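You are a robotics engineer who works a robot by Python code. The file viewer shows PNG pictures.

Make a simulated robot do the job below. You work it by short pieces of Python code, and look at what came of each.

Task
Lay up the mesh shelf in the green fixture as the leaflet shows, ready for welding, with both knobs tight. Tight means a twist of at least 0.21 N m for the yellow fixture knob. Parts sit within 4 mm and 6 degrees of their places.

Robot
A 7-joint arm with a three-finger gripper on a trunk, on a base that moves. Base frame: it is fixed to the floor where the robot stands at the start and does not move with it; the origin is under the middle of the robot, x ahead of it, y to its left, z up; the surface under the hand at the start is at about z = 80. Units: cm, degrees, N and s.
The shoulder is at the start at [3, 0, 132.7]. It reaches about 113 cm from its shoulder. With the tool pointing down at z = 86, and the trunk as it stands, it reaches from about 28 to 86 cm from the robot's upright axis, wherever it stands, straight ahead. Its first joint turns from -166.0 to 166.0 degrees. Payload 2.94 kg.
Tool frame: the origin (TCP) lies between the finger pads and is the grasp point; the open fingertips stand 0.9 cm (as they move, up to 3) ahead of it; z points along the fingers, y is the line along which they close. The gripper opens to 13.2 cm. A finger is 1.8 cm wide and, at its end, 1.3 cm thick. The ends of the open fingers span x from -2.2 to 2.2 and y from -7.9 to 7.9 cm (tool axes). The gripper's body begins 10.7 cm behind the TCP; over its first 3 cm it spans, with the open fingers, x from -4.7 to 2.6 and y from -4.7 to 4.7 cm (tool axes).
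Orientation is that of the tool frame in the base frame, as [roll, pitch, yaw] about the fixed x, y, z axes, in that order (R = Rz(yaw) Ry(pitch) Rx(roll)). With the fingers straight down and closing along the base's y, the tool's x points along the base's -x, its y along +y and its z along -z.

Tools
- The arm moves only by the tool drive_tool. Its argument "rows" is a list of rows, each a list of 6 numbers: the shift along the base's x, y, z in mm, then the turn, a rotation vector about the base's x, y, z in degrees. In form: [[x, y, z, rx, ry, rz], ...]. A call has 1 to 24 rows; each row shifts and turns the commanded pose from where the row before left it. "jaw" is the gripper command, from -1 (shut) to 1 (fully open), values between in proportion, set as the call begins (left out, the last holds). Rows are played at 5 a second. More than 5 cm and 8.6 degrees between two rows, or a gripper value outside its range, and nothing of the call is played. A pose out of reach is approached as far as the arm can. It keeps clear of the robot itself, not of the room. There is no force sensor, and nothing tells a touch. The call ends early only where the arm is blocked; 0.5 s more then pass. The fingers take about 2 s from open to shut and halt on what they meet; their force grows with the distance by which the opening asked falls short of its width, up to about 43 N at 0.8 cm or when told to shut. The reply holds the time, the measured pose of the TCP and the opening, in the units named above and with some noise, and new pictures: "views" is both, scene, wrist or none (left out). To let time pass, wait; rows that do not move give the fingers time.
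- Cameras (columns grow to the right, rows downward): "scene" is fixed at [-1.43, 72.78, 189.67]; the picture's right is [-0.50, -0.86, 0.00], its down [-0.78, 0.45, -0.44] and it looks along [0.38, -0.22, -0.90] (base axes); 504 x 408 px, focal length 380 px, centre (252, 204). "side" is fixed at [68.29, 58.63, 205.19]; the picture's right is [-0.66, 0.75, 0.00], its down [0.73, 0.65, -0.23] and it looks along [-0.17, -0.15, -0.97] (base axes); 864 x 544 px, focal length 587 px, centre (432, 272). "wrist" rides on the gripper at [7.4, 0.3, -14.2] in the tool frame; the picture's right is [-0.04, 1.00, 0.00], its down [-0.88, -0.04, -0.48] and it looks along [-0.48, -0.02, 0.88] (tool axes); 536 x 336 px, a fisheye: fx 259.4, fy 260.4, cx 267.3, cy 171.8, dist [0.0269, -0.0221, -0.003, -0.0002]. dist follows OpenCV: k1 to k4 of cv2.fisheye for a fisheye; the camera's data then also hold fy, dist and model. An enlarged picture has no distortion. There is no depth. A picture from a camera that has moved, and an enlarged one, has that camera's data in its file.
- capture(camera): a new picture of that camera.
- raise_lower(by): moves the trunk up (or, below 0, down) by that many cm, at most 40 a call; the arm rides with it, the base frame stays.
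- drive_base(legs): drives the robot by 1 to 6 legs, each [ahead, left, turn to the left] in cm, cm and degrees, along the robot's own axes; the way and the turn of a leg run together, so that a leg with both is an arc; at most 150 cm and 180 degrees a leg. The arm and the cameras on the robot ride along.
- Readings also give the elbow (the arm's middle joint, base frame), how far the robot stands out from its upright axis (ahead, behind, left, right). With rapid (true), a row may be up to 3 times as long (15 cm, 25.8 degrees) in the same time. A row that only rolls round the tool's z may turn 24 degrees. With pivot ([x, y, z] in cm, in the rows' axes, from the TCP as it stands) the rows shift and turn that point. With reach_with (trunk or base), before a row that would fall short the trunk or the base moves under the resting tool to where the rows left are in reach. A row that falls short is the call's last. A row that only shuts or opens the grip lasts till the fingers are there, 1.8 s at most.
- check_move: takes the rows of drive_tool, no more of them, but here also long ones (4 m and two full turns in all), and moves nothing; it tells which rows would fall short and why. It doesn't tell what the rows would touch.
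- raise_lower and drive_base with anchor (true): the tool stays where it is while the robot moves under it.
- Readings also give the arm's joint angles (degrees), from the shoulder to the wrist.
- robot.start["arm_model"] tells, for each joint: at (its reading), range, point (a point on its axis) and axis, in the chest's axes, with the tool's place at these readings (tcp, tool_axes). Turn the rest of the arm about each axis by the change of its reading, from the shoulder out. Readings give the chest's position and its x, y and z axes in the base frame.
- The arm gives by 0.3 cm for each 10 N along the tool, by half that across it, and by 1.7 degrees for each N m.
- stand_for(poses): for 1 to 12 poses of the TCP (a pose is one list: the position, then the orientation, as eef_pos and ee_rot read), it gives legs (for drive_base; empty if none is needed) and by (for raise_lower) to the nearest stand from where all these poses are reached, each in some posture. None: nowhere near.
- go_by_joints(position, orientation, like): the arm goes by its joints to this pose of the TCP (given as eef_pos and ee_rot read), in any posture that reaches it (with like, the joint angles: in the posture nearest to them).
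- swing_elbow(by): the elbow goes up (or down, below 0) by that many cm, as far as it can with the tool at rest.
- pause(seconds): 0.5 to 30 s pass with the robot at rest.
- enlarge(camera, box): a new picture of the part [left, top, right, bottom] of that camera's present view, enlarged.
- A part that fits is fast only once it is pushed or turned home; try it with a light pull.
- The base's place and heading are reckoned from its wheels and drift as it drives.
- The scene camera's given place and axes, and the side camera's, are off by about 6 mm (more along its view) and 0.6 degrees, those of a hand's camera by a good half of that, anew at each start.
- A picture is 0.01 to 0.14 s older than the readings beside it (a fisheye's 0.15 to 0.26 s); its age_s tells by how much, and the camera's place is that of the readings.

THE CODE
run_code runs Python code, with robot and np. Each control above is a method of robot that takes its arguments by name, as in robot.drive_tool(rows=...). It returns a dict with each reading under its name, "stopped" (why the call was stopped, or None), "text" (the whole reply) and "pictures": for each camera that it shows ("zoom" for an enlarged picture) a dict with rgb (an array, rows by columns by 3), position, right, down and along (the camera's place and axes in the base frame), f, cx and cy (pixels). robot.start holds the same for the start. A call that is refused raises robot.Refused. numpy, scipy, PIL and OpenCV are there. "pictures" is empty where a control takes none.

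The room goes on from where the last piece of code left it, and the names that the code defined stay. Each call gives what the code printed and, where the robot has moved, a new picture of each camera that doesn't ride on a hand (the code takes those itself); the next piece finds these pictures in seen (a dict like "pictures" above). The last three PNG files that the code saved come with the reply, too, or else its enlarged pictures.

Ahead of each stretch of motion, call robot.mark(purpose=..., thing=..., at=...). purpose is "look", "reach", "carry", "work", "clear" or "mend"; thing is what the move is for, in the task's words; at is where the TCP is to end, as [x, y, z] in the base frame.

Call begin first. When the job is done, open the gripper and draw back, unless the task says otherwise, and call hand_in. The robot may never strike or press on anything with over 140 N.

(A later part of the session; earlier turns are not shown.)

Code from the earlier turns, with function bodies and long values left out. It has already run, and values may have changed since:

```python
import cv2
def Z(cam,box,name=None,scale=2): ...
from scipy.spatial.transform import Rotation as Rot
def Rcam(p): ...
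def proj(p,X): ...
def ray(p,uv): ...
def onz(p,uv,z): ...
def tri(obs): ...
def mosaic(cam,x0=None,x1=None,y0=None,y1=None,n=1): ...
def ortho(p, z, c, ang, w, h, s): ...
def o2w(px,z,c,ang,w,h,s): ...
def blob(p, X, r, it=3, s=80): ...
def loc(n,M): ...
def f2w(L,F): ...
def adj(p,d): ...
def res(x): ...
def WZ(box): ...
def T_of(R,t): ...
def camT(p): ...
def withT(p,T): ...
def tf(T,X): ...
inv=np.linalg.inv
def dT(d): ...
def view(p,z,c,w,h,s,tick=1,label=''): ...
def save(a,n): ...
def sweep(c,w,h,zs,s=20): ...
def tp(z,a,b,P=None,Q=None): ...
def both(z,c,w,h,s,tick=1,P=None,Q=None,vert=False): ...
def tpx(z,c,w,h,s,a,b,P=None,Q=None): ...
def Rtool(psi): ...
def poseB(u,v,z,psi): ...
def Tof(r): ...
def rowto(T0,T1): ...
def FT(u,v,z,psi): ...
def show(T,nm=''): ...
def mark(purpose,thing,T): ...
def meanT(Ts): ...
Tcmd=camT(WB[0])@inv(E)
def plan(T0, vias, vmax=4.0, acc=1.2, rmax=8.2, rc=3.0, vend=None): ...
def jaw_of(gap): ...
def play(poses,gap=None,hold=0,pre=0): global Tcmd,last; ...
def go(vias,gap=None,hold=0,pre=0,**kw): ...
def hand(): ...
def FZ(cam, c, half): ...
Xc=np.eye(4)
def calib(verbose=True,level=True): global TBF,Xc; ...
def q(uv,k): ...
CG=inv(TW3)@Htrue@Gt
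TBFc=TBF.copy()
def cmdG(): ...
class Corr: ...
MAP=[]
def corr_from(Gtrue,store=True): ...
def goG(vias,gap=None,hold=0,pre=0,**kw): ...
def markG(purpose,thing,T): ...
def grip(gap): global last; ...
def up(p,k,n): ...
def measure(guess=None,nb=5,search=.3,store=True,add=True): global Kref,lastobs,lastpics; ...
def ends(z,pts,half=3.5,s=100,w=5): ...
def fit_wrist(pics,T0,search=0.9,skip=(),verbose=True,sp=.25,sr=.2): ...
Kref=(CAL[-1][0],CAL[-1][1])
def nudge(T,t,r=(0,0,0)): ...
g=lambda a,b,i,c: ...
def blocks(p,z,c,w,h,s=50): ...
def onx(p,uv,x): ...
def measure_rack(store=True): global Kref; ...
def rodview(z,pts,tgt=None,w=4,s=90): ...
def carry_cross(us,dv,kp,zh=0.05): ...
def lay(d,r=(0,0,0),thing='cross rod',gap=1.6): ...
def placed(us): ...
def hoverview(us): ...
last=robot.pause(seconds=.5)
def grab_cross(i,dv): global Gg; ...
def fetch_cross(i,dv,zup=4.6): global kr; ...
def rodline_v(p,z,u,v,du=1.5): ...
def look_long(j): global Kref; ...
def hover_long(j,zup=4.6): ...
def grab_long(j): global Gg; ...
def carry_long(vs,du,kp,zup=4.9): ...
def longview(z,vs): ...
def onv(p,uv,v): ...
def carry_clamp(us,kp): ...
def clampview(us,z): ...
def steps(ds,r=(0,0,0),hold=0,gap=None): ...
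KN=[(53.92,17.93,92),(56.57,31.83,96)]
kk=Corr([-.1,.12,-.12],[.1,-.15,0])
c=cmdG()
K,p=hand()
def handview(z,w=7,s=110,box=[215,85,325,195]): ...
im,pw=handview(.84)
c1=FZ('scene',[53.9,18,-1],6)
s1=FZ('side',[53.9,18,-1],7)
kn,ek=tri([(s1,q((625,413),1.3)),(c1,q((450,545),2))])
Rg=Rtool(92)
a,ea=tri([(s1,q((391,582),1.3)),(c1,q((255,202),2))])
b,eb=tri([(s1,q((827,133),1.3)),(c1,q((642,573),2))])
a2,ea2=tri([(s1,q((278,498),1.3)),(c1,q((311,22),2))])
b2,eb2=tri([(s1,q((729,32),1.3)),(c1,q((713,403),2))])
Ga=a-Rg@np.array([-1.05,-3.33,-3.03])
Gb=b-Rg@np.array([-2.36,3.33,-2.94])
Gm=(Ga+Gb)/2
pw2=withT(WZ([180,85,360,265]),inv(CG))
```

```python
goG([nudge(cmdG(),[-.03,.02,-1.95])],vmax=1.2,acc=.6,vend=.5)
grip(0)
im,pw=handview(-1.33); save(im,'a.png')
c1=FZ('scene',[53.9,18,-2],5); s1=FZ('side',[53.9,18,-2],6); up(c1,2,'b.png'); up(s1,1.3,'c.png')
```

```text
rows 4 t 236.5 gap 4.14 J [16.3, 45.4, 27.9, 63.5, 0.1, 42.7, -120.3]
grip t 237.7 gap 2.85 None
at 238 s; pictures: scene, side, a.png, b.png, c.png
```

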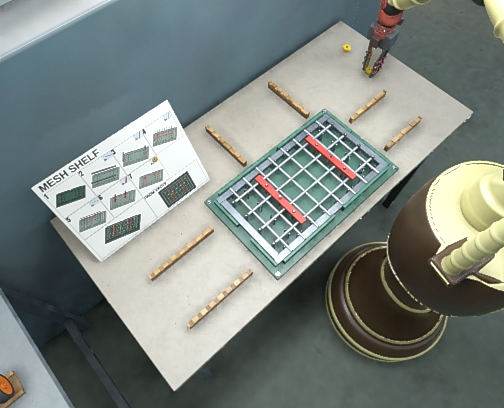

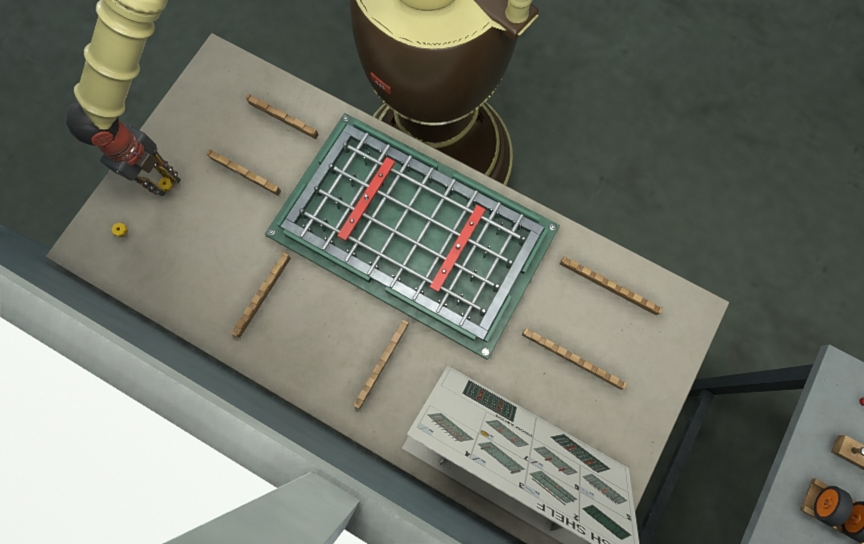

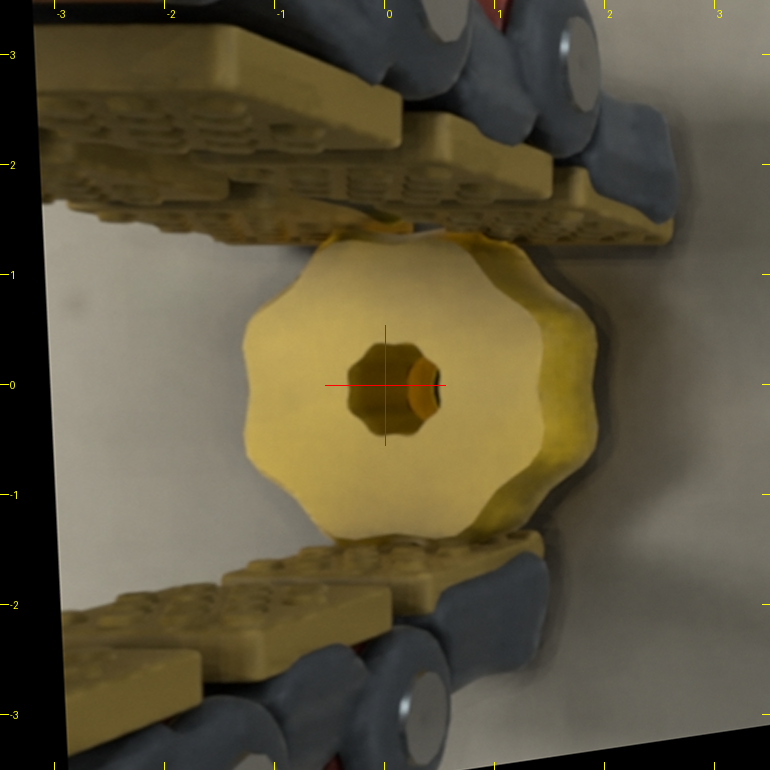

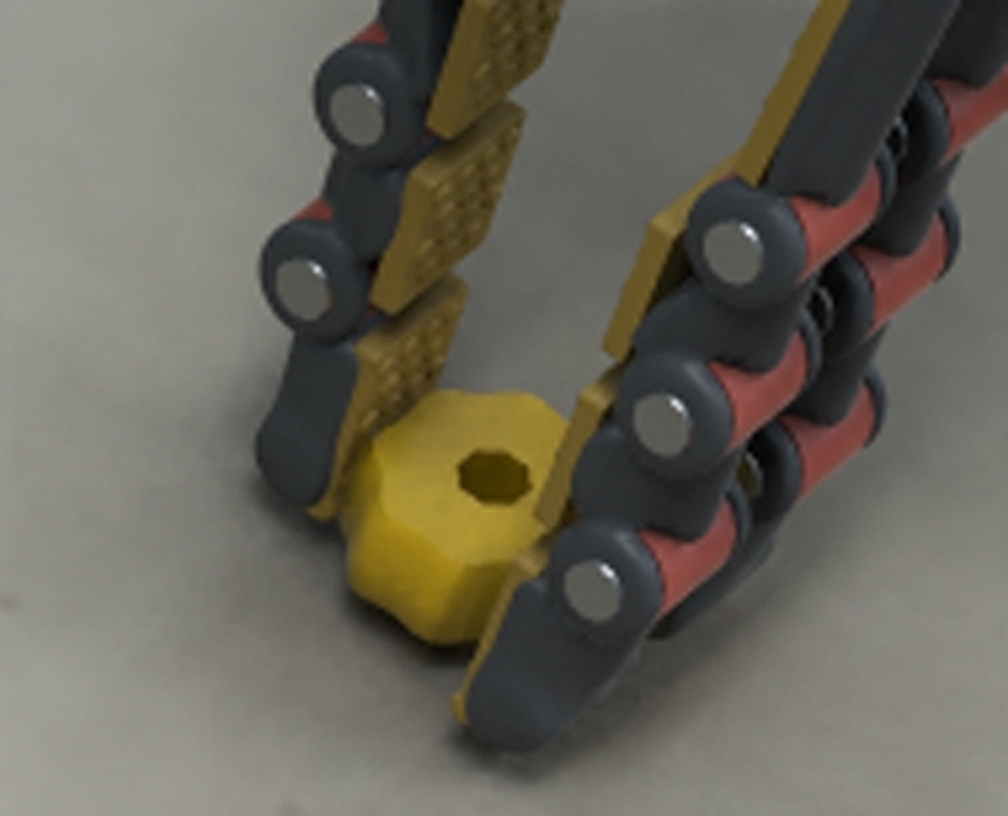

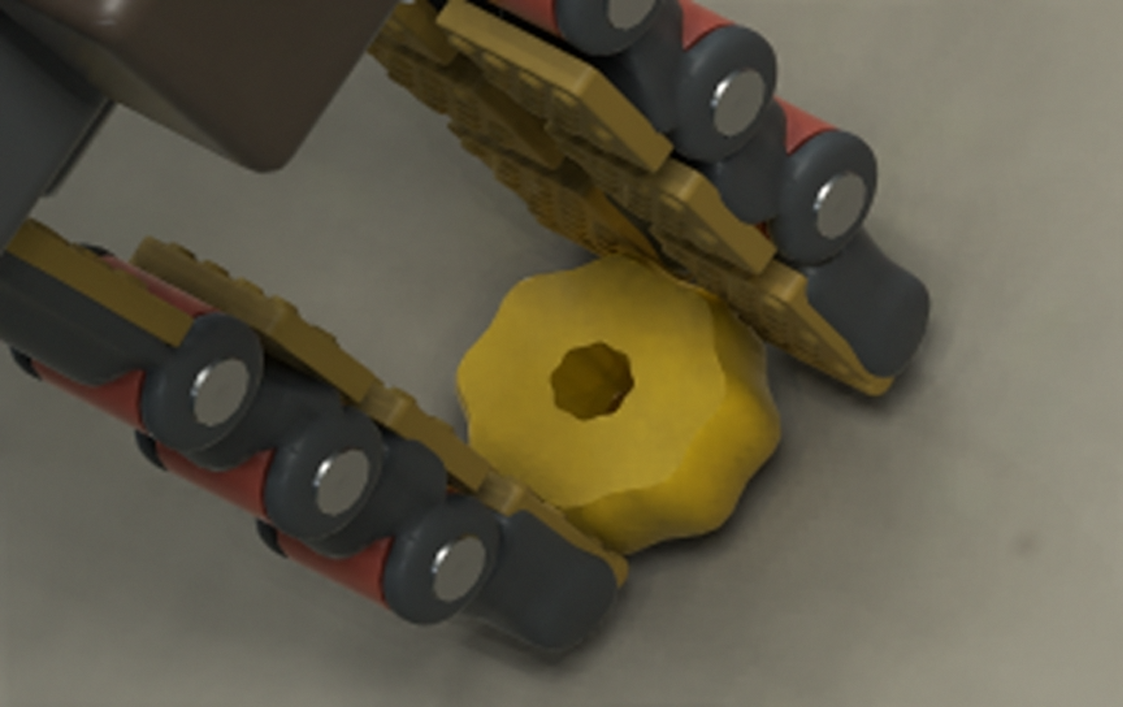

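```python
kp=Corr([0,0,-.18],[0,0,0])
us=11.2; PSI=172
markG('carry','yellow fixture knob',kp(FT(us,0,3.9,PSI)))
c=cmdG()
goG([nudge(c,[0,0,6.3-c[2,3]]),kp(FT(us,0,6.3,PSI)),kp(FT(us,0,4.4,PSI))],vmax=4.5,acc=1.1,vend=.6,rc=[6,1.9],hold=2)
print(last['text'])
TW,k2=measure(add=False)
im,pw=handview(-1.2); save(im,'a.png')
c1=FZ('scene',[us,0,5],5); s1=FZ('side',[us,0,5],6); up(c1,2,'b.png'); up(s1,1.3,'c.png')
```

```text
rows 18 t 242.9 gap 2.85 J [-23.8, 7.0, 41.6, 104.7, 0.3, 26.5, -160.4]
time: 242.9
eef_pos: [44.2, 18.11, 91.78]
ee_rot: [-179.9, 0.0, 3.9]
finger_gap: 2.85
joint angles: [-23.8, 7.0, 41.6, 104.7, 0.3, 26.5, -160.4]
elbow: [23.24, 8.94, 153.96]
joints allow a turn about the tool's z of: [330.0, -10.0]
trunk travel left (down, up): [-26.1, 27.9]
robot x, y, heading: [-0.21, 0.53, -0.1]
stands out: [53.7, 27.0, 29.7, 27.0]
chest position: [0.43, 0.39, 119.85]
chest axes: [[1.0, 0.0, -0.0038], [0.0, 1.0, -0.0023], [0.0038, 0.0023, 1.0]]
pins 20 inl 19 med err 0.0077
readings pos [10.889  0.3    4.456] psi 171.88 lean(u,v) deg [ 0.02 -0.13]
measured pos [11.089  0.076  4.308] psi 171.82 lean(u,v) deg [-0.18  0.03]
Corr([ 0.111 -0.076 -0.088],[-0.02 -0.18  0.18])
at 243 s; pictures: scene, side, a.png, b.png, c.png
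```

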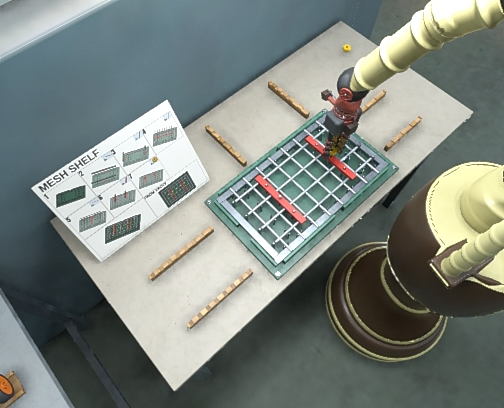

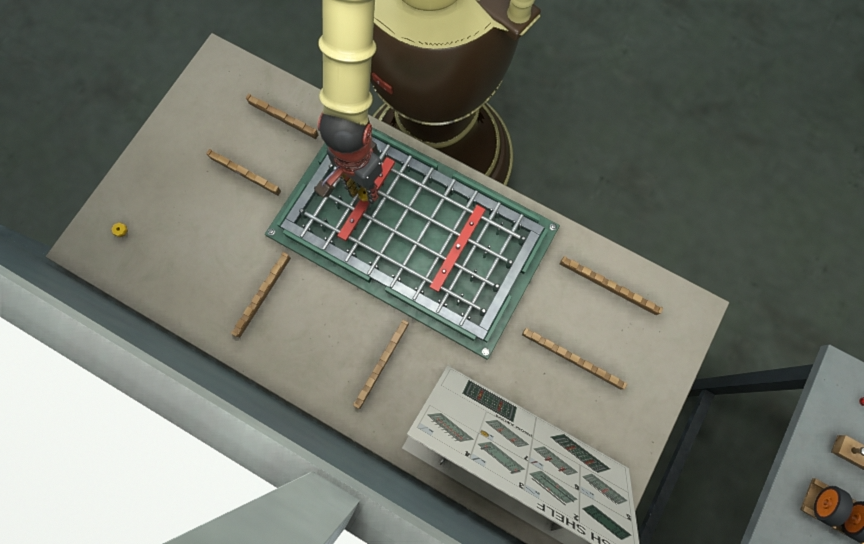

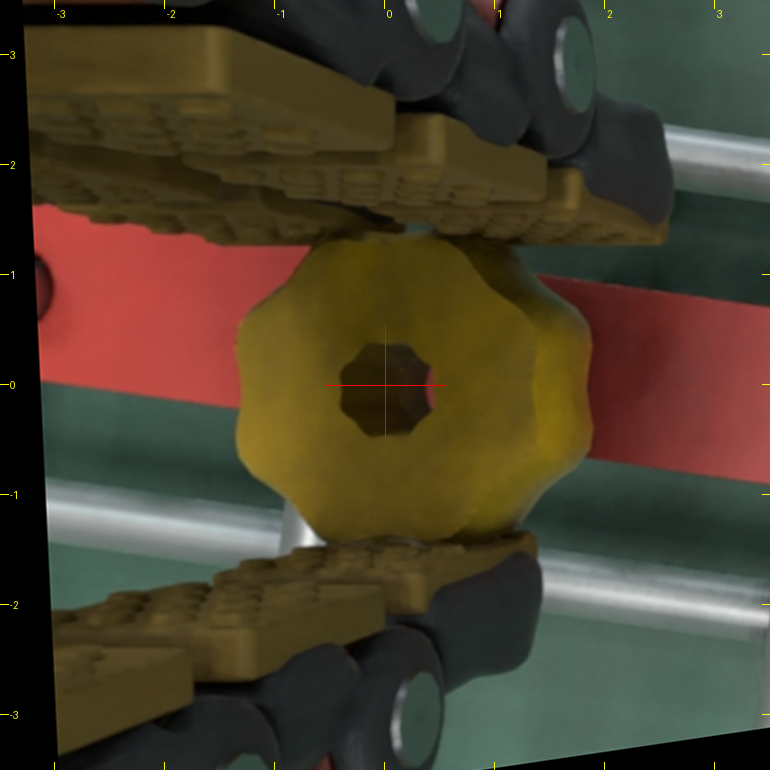

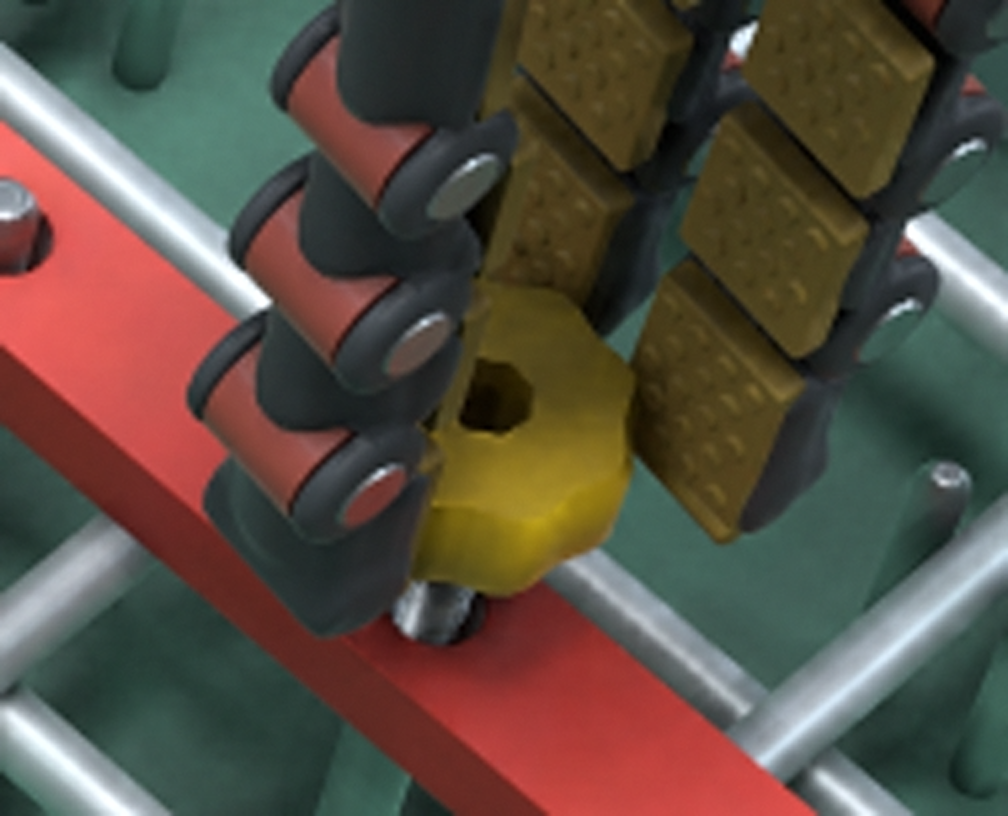

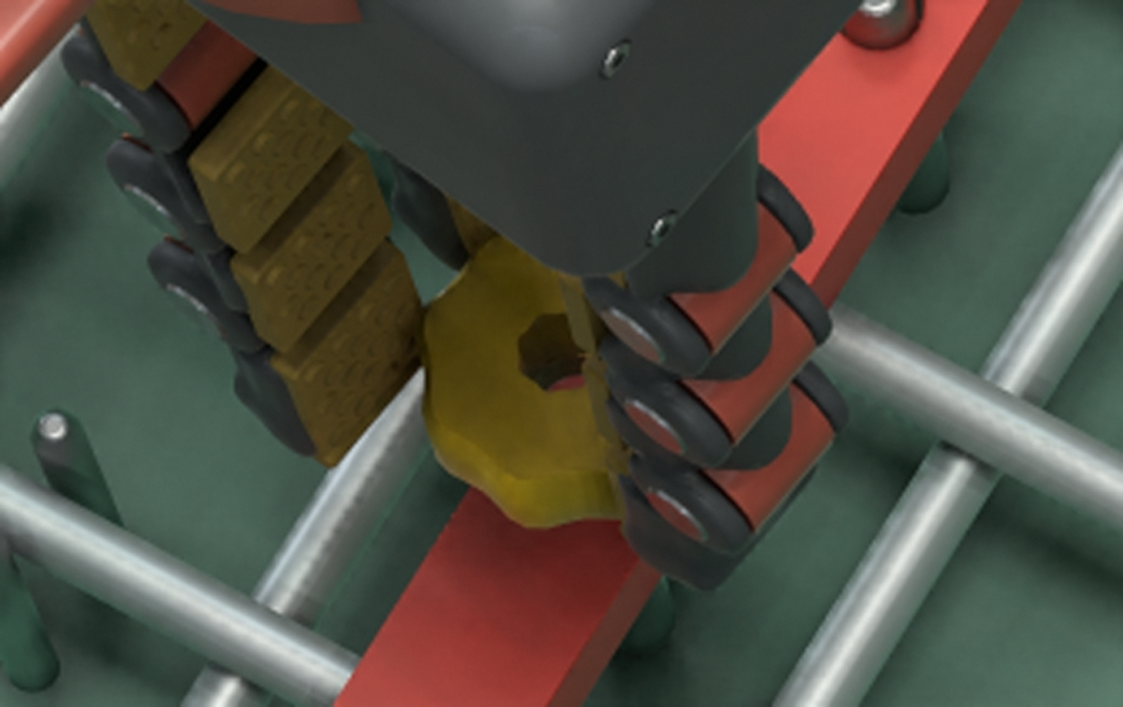

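```python
def knobview(us,z,w=4.5,s=130):
    a=FZ('side',[us,0,z],4); b=FZ('scene',[us,0,z],3.5); ims=[]
    for p in (a,b):
        im=view(p,z,(us,0),w,w,s,1).astype(np.float32); im=(255*(im/255)**.7).astype(np.uint8).copy(); n=im.shape[0]//2
        cv2.circle(im,(n,n),int(.43*s),(0,255,255),1); cv2.circle(im,(n,n),int(1.45*s),(0,255,255),1); ims.append(im)
    return np.hstack(ims)
save(knobview(us,5.5),'a.png')
print(tf(TW@CG,[.02,-.04,-1.2]))
```

```text
[11.056  0.101  5.509]
at 243 s; pictures: a.png
```

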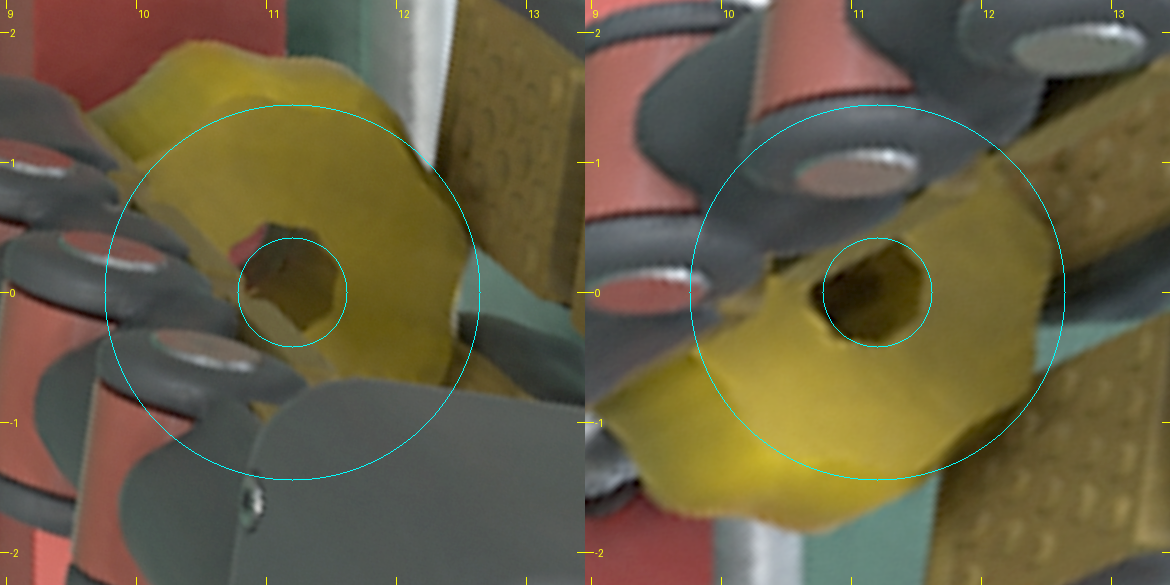

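```python
steps([[.08,-.08,-.08],[.08,-.08,-.25],[.08,-.08,-.45],[.08,-.08,-.62]],hold=2)
TW,k2=measure(add=False)
save(knobview(us,5.0),'a.png')
im,pw=handview(-1.2); save(im,'b.png')
```

```text
t 244.2 gap 2.85
pins 21 inl 19 med err 0.0077
readings pos [11.24   0.08   3.742] psi 171.80 lean(u,v) deg [-0.22  0.16]
measured pos [11.334  0.037  3.782] psi 171.80 lean(u,v) deg [-0.28  0.01]
Corr([-0.054 -0.117 -0.182],[-0.01 -0.28  0.2 ])
at 244 s; pictures: scene, side, a.png, b.png
```

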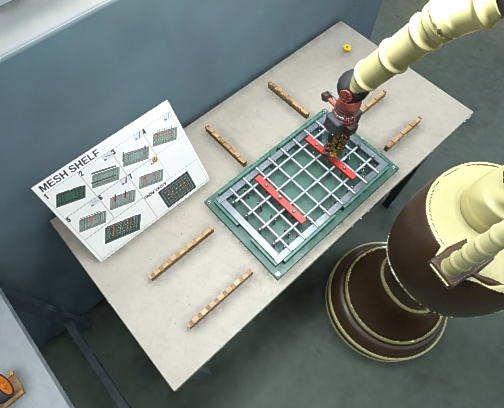

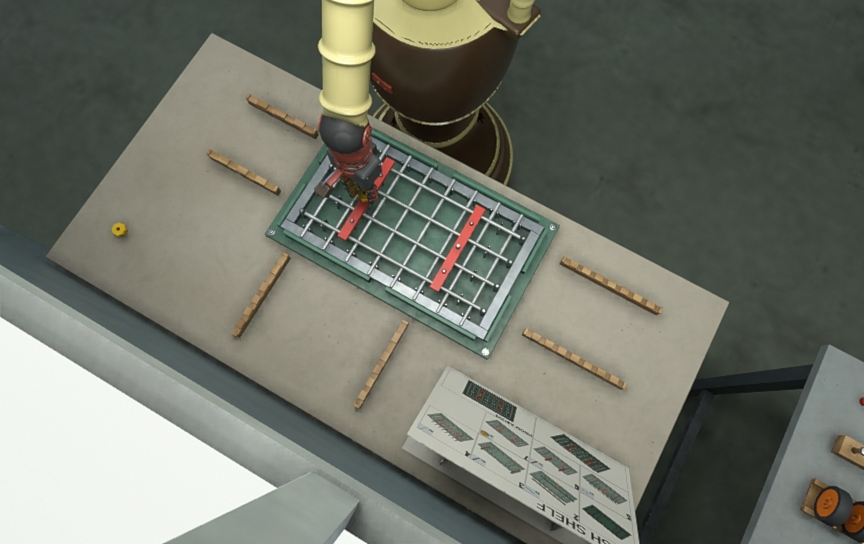

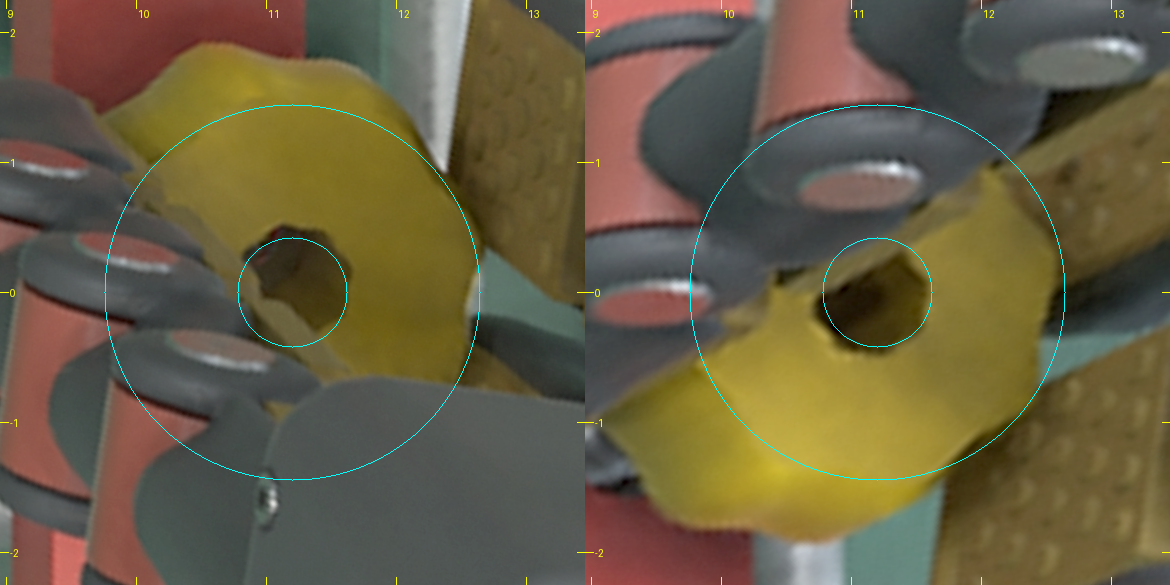

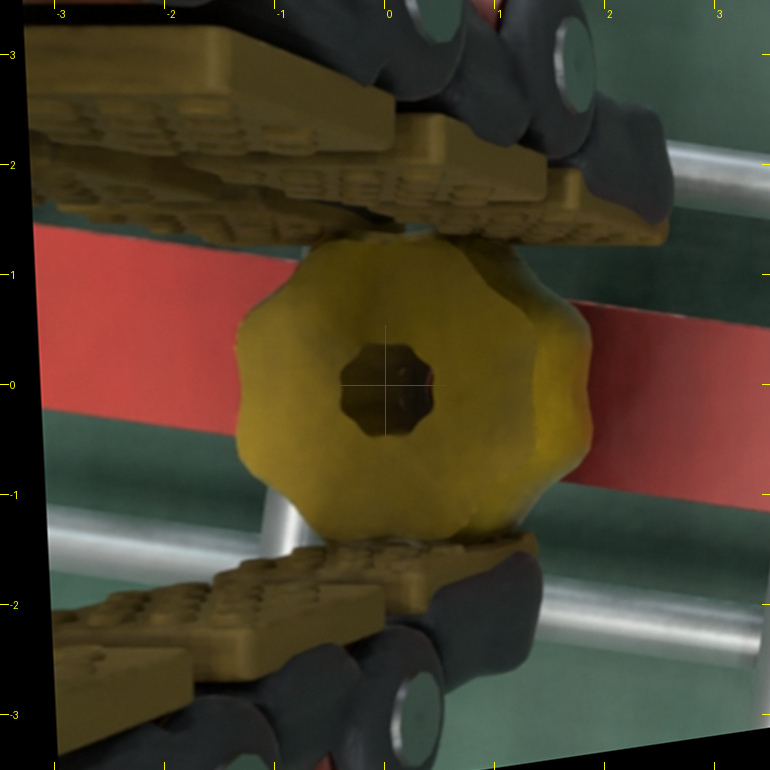

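```python
steps([[-.06,-.03,-.1],[-.06,-.03,-.25],[-.06,-.03,-.4]],hold=2)
TW,k2=measure(add=False)
save(knobview(us,4.5),'a.png')
```

```text
t 245.3 gap 2.85
pins 18 inl 18 med err 0.0053
readings pos [11.267  0.043  3.307] psi 171.79 lean(u,v) deg [-0.42  0.08]
measured pos [11.31  -0.018  3.351] psi 171.81 lean(u,v) deg [-0.34  0.11]
Corr([-0.09  -0.092 -0.151],[-0.11 -0.34  0.19])
at 245 s; pictures: scene, side, a.png
```

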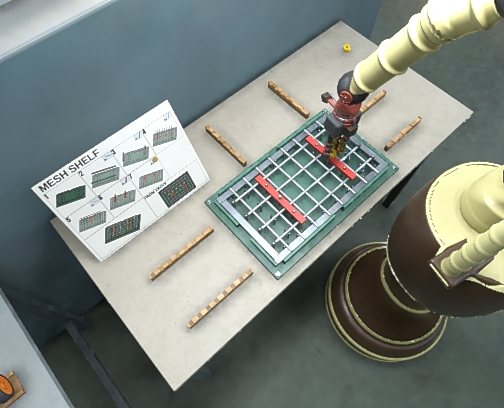

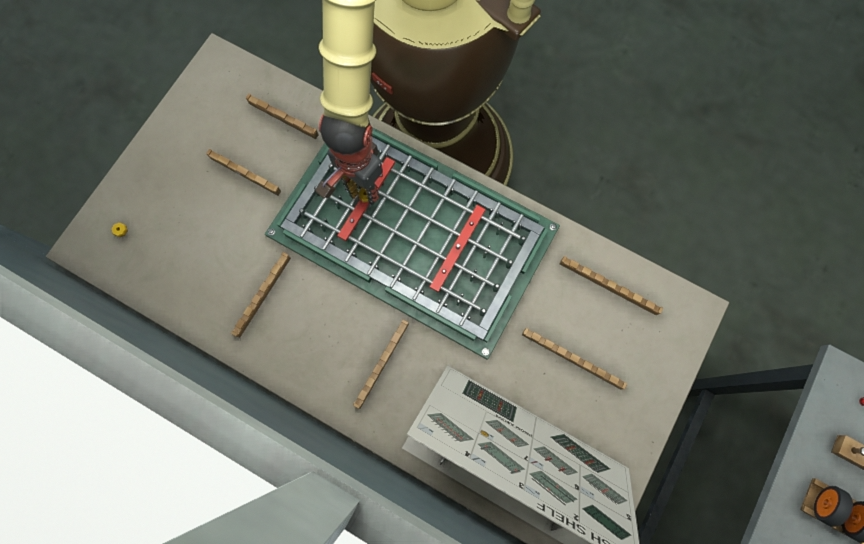

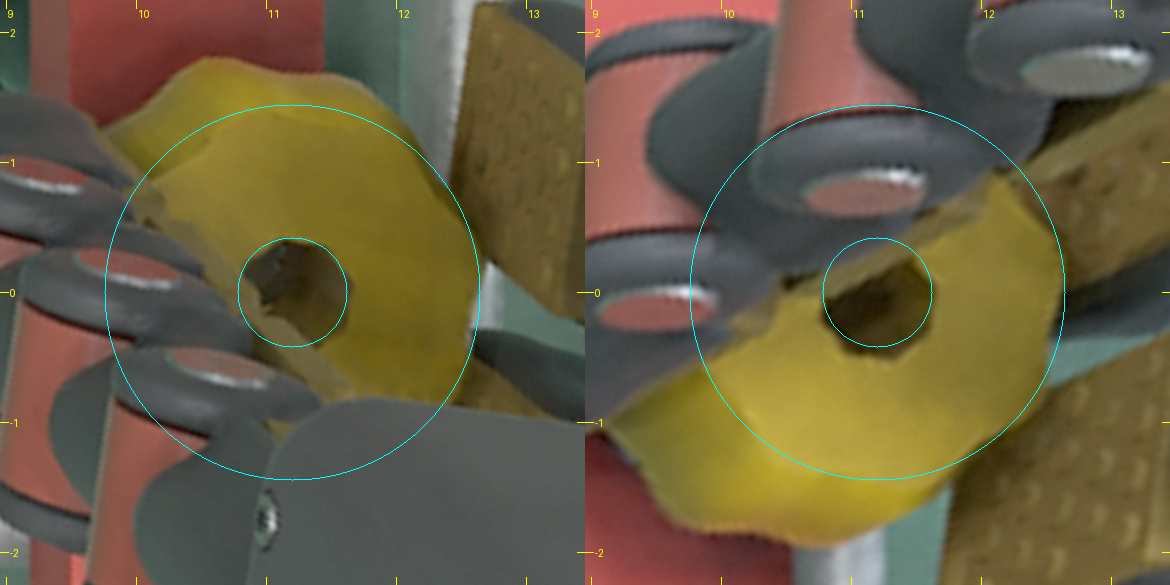

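```python
steps([[-.05,.03,-.12],[-.05,.03,-.3],[-.05,.03,-.48]],hold=2)
TW,k2=measure(add=False)
save(knobview(us,4.0),'a.png')
```

```text
t 246.4 gap 2.85
pins 18 inl 18 med err 0.0049
readings pos [11.304 -0.079  3.042] psi 171.81 lean(u,v) deg [-0.02  0.11]
measured pos [11.271  0.035  2.984] psi 171.77 lean(u,v) deg [-0.15  0.22]
Corr([-0.101 -0.115 -0.264],[-0.22 -0.15  0.23])
at 246 s; pictures: scene, side, a.png
```

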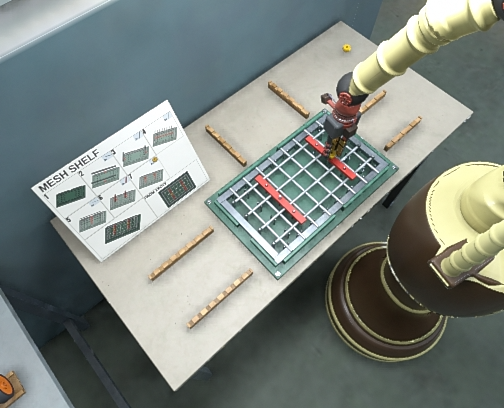

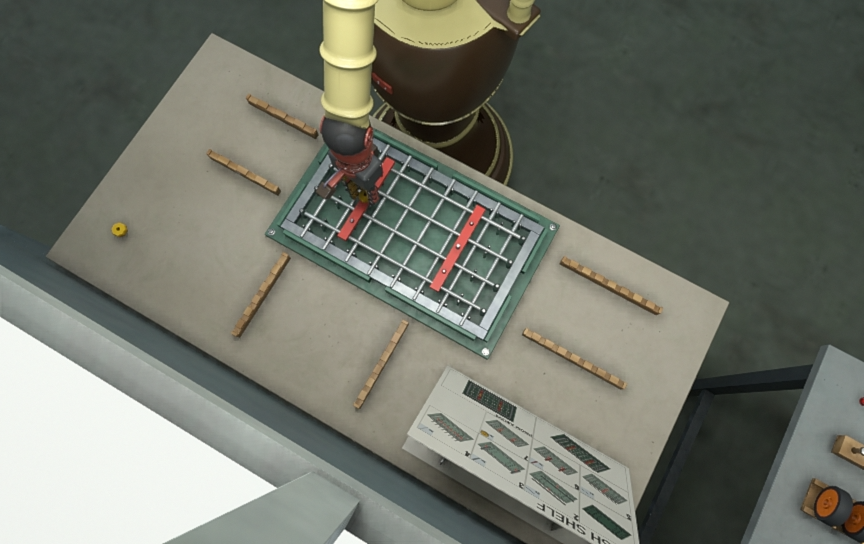

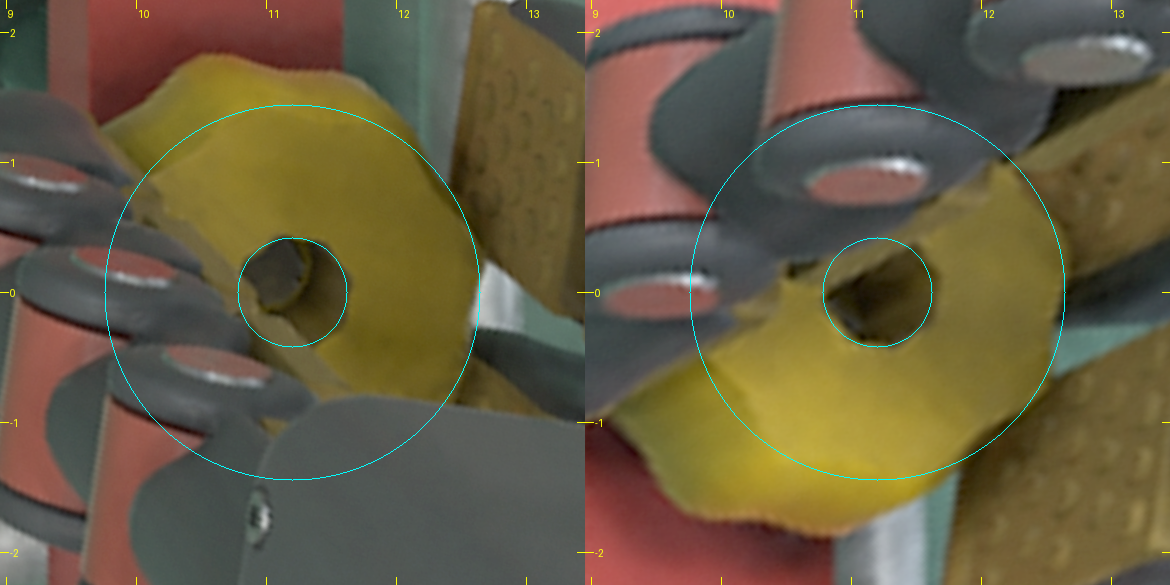

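```python
def roll(ang,dz=0,gap=None,vmax=23.5,hold=0,pre=0,ease=True,first=None):
    # ang>0: clockwise seen from above (about the tool's z). dz: shift spread over the rows
    global Tcmd,last
    a=abs(ang)
    for N in range(1,60):
        v=np.array([min(vmax,11*(i+.8),11*(N-i-.2)) if ease else vmax for i in range(N)])
        if v.sum()>=a: break
    f=np.cumsum(v)/v.sum(); T0_=Tcmd.copy(); ps=[]
    if first is not None: T0_[:3,3]+=TBFc[:3,:3]@np.array(first); ps.append(T0_.copy())
    for x in f:
        T=T0_@T_of(Rot.from_euler('z',ang*x,degrees=True).as_matrix(),[0,0,0]); T[2,3]+=dz*x; ps.append(T)
    r=play(ps,gap=gap,hold=hold,pre=pre); print('rows',len(ps),'t',r['time'],'gap',r['finger_gap'],'J',r['joint angles']); return r
markG('work','yellow fixture knob',nudge(cmdG(),[0,0,-.3]))
try: roll(157.5,dz=-.15,hold=1)
except robot.Refused as e:
    print('refused',e); roll(157.5,first=[0,0,-.15],hold=1)
TW,k2=measure(add=False)
save(knobview(us,4.0),'a.png'); im,pw=handview(-1.2); save(im,'b.png')
```

```text
rows 9 t 248.6 gap 2.85 J [-23.9, 8.5, 42.5, 103.8, -0.1, 25.2, -2.8]
pins 9 inl 3 med err 0.0951
readings pos [11.263 -0.083  2.847] psi 14.67 lean(u,v) deg [-0.33  0.08]
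measured pos [11.098 -0.211  2.884] psi 14.68 lean(u,v) deg [-0.3   0.16]
Corr([ 0.072  0.131 -0.314],[-0.16 -0.3  -0.18])
at 249 s; pictures: scene, side, a.png, b.png
```

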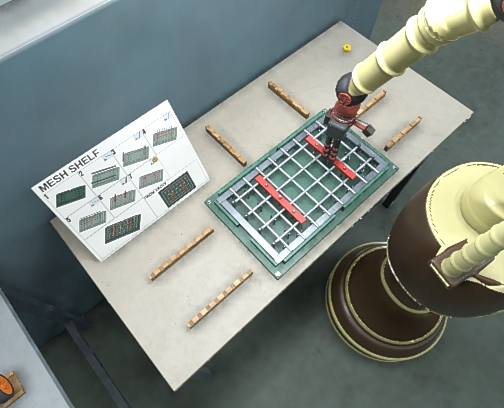

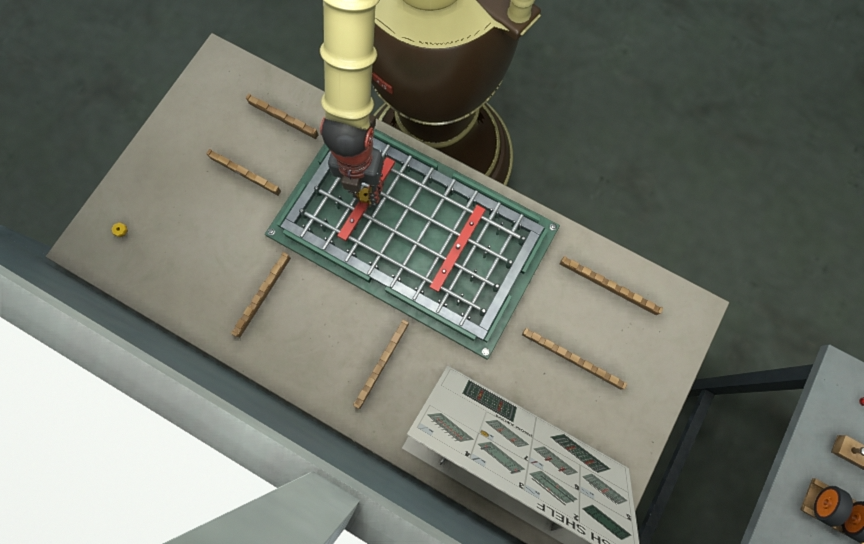

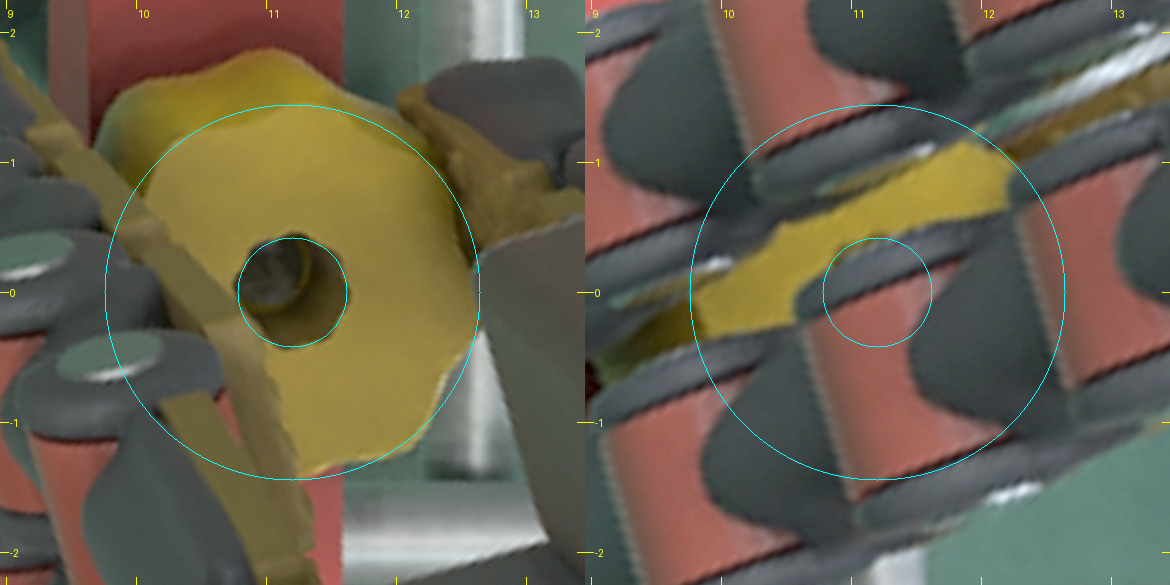

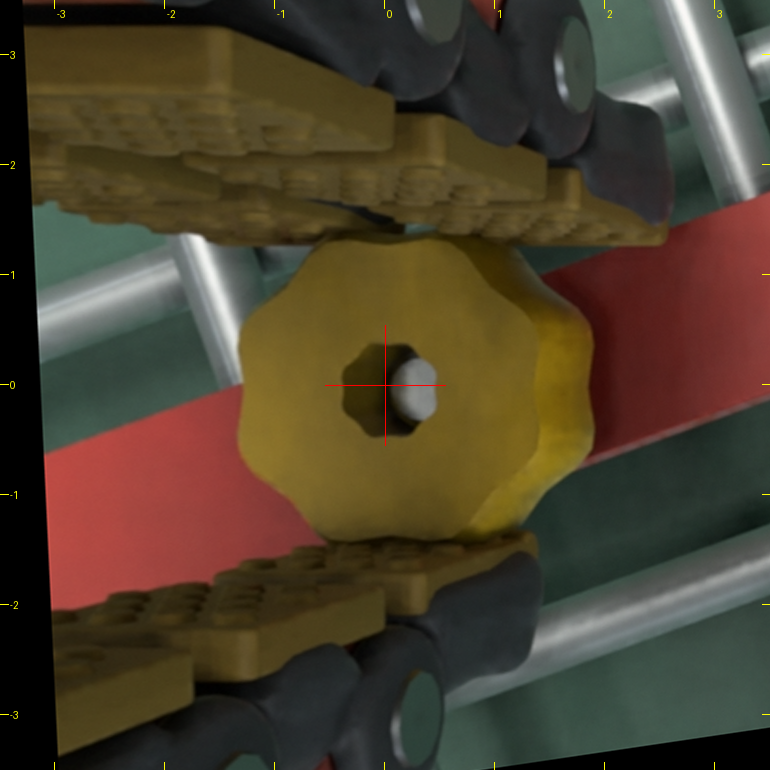

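```python
MAP.pop()
def holeview(z=-1.2):
    p=withT(WZ([248,118,292,162]),inv(CG)); im=view(p,z,(0,0),2.4,2.4,250,.5).astype(np.float32)
    return (255*(im/255)**.7).astype(np.uint8)
h0=holeview()
roll(157.5,dz=-.05,hold=3)
TW,k2=measure(add=False)
h1=holeview(); save(np.hstack([h0,h1]),'b.png')
save(knobview(us,3.9),'a.png')
```

```text
rows 9 t 251.0 gap 2.85 J [-23.8, 8.4, 42.4, 104.0, 0.5, 24.8, 154.3]
pins 18 inl 14 med err 0.0106
readings pos [11.046 -0.021  3.003] psi -143.05 lean(u,v) deg [-0.36  0.27]
measured pos [11.2    0.084  2.96 ] psi -142.58 lean(u,v) deg [-0.2   0.04]
Corr([-0.03  -0.164 -0.44 ],[-0.04 -0.2  -0.42])
at 251 s; pictures: scene, side, b.png, a.png
```

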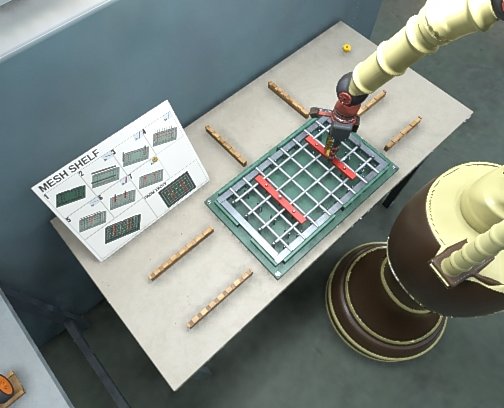

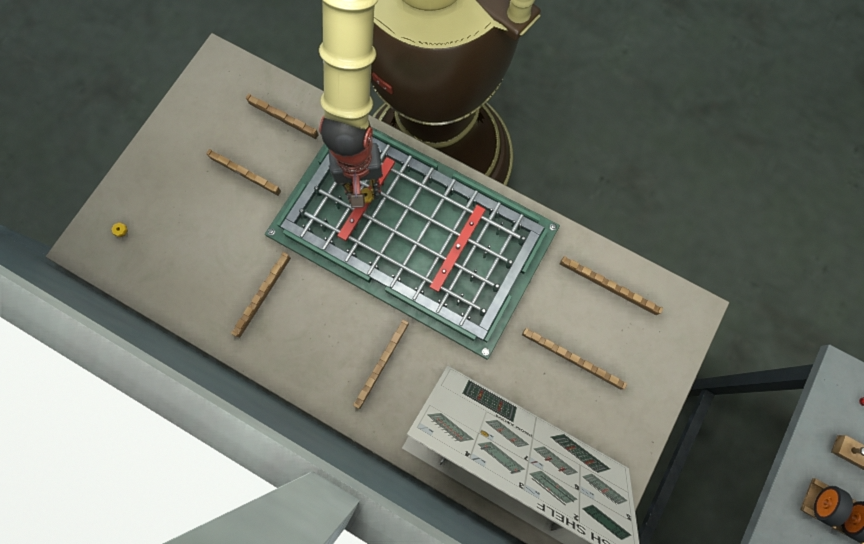

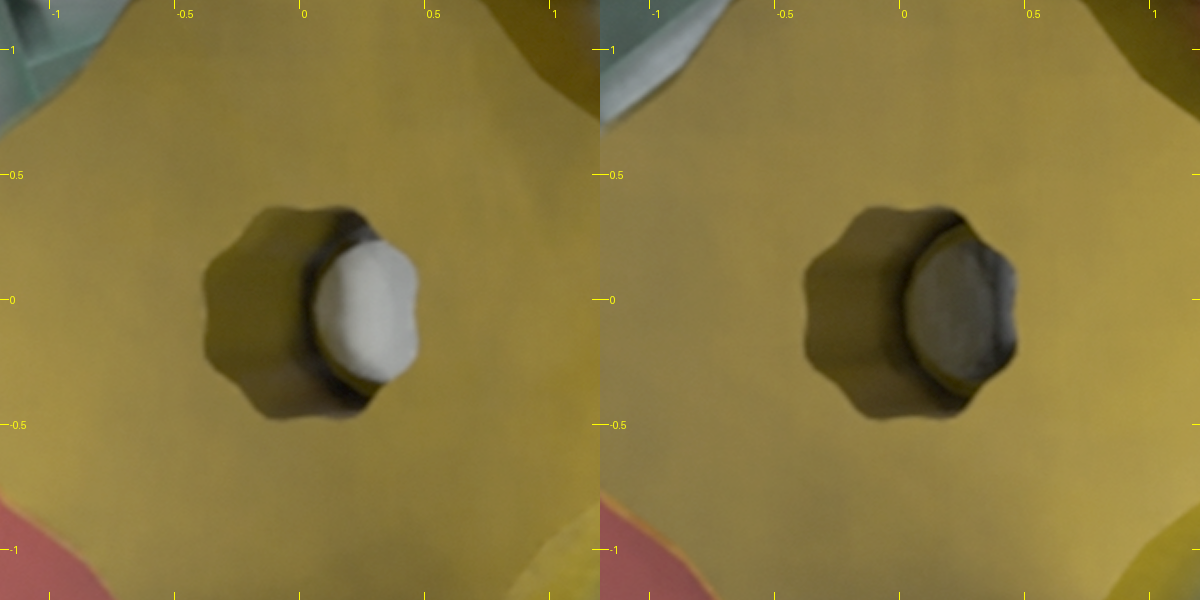

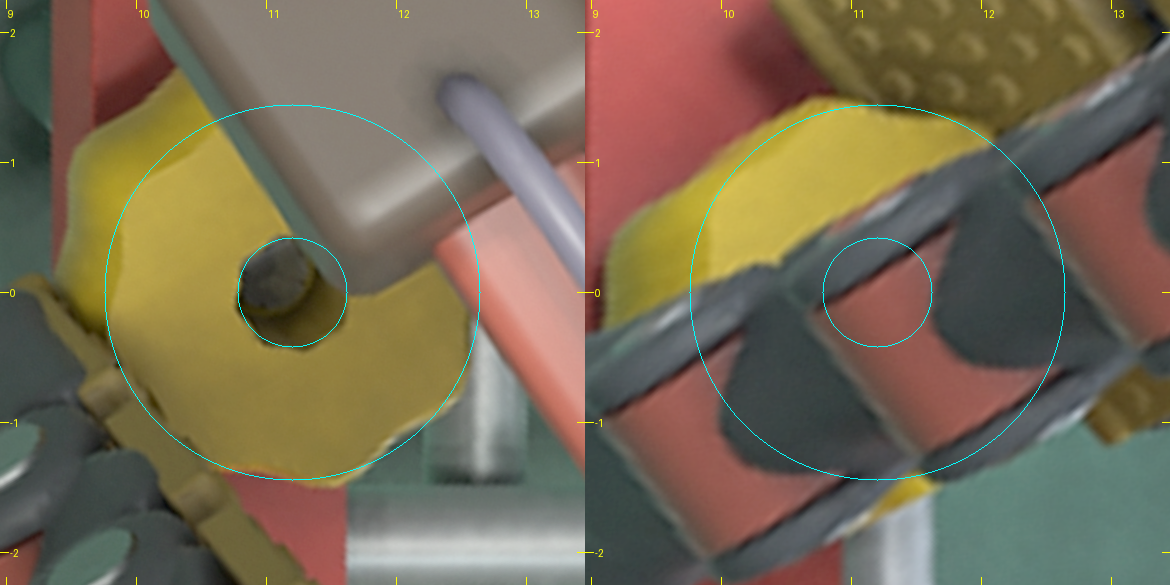

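```python
def stroke(back=315,fwd=315,g=2.55,dz=-.11):
    grip(3.9); roll(-back); grip(g); h0=holeview()
    roll(fwd,dz=dz,hold=2); return h0,holeview()
h0,h1=stroke()
TW,k2=measure(add=False)
save(np.hstack([h0,h1]),'b.png'); im,pw=handview(-1.2); save(im,'a.png')
```

```text
grip t 252.0 gap 3.9 None
rows 15 t 255.5 gap 3.9 J [-23.9, 8.7, 42.6, 103.9, 0.0, 24.6, -160.4]
grip t 257.0 gap 2.92 None
rows 15 t 260.6 gap 2.92 J [-23.9, 8.7, 42.8, 103.8, 0.0, 24.6, 155.0]
pins 18 inl 15 med err 0.0075
readings pos [11.228 -0.054  2.463] psi -142.84 lean(u,v) deg [ 0.05 -0.11]
measured pos [11.241  0.031  2.587] psi -142.86 lean(u,v) deg [ 0.01 -0.08]
Corr([-0.071 -0.111 -0.177],[ 0.08  0.01 -0.14])
at 261 s; pictures: scene, side, b.png, a.png
```

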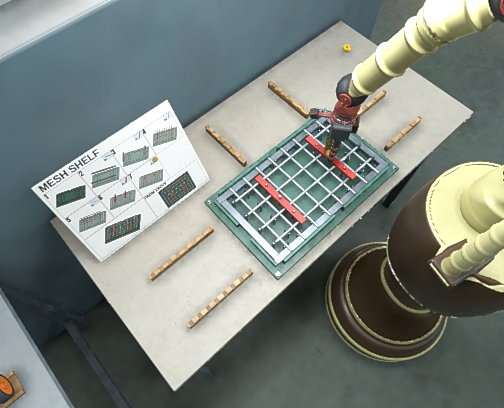

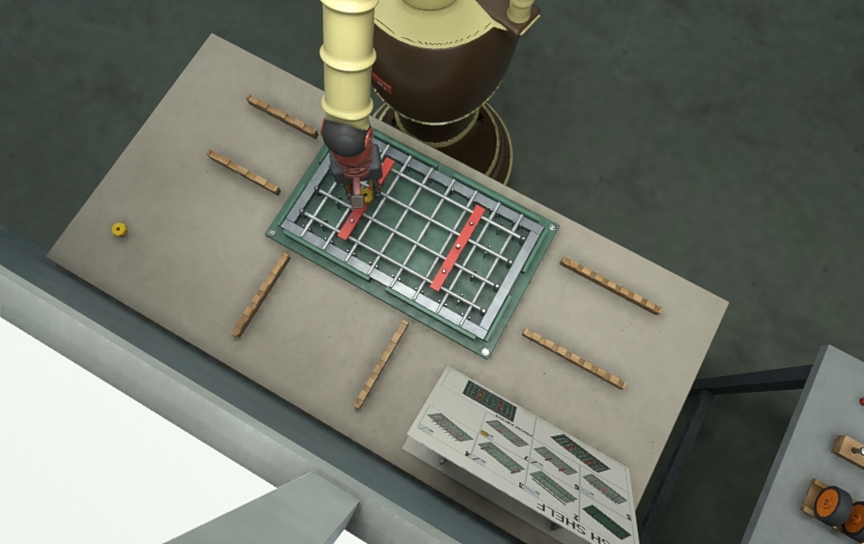

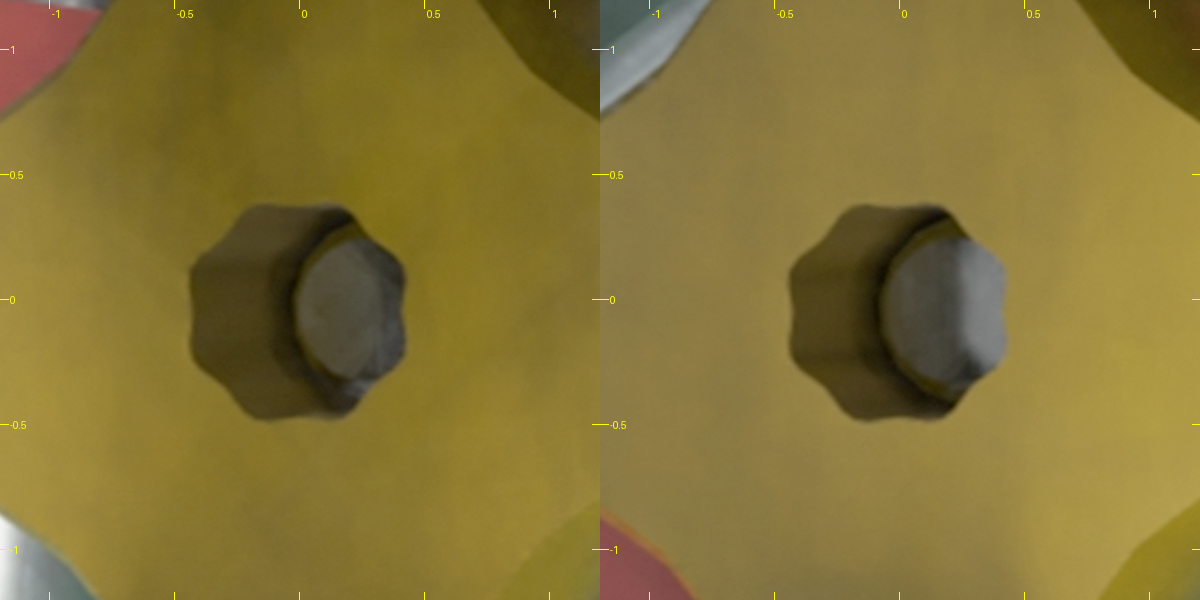

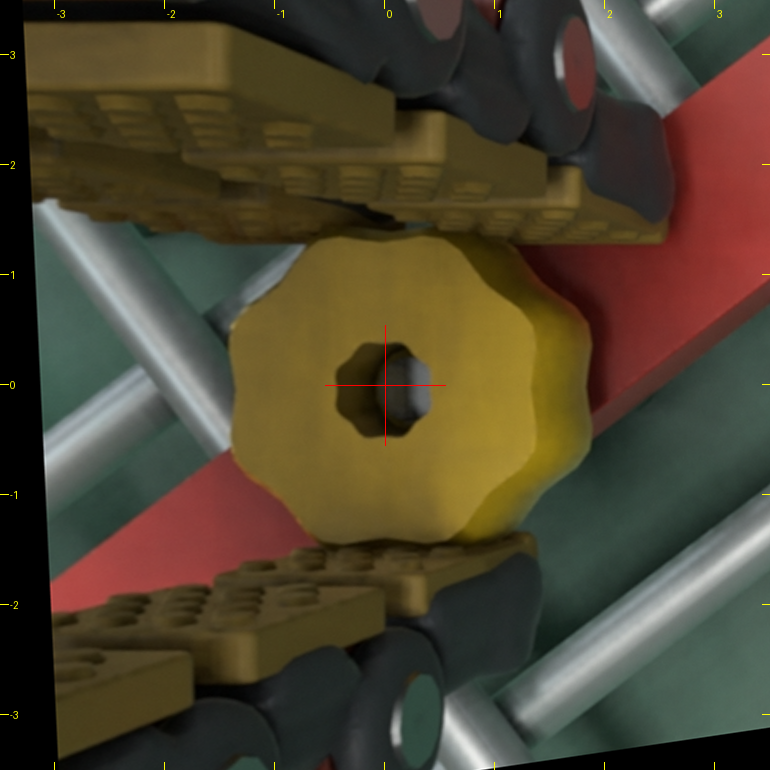

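```python
h0,h1=stroke(g=2.65,dz=-.13)
TW,k2=measure(add=False)
save(np.hstack([h0,h1]),'b.png'); save(knobview(us,3.65),'a.png')
```

```text
grip t 261.4 gap 3.91 None
rows 15 t 264.7 gap 3.91 J [-24.0, 8.9, 42.4, 104.0, -0.2, 24.5, -160.1]
grip t 265.5 gap 2.88 None
rows 15 t 269.2 gap 2.88 J [-23.7, 8.8, 42.8, 103.9, 0.5, 24.2, 154.5]
pins 18 inl 14 med err 0.0106
readings pos [11.265  0.083  2.461] psi -142.90 lean(u,v) deg [-0.24  0.01]
measured pos [11.221  0.047  2.459] psi -143.02 lean(u,v) deg [-0.19 -0.03]
Corr([-0.051 -0.128 -0.179],[ 0.03 -0.19  0.02])
at 269 s; pictures: scene, side, b.png, a.png
```

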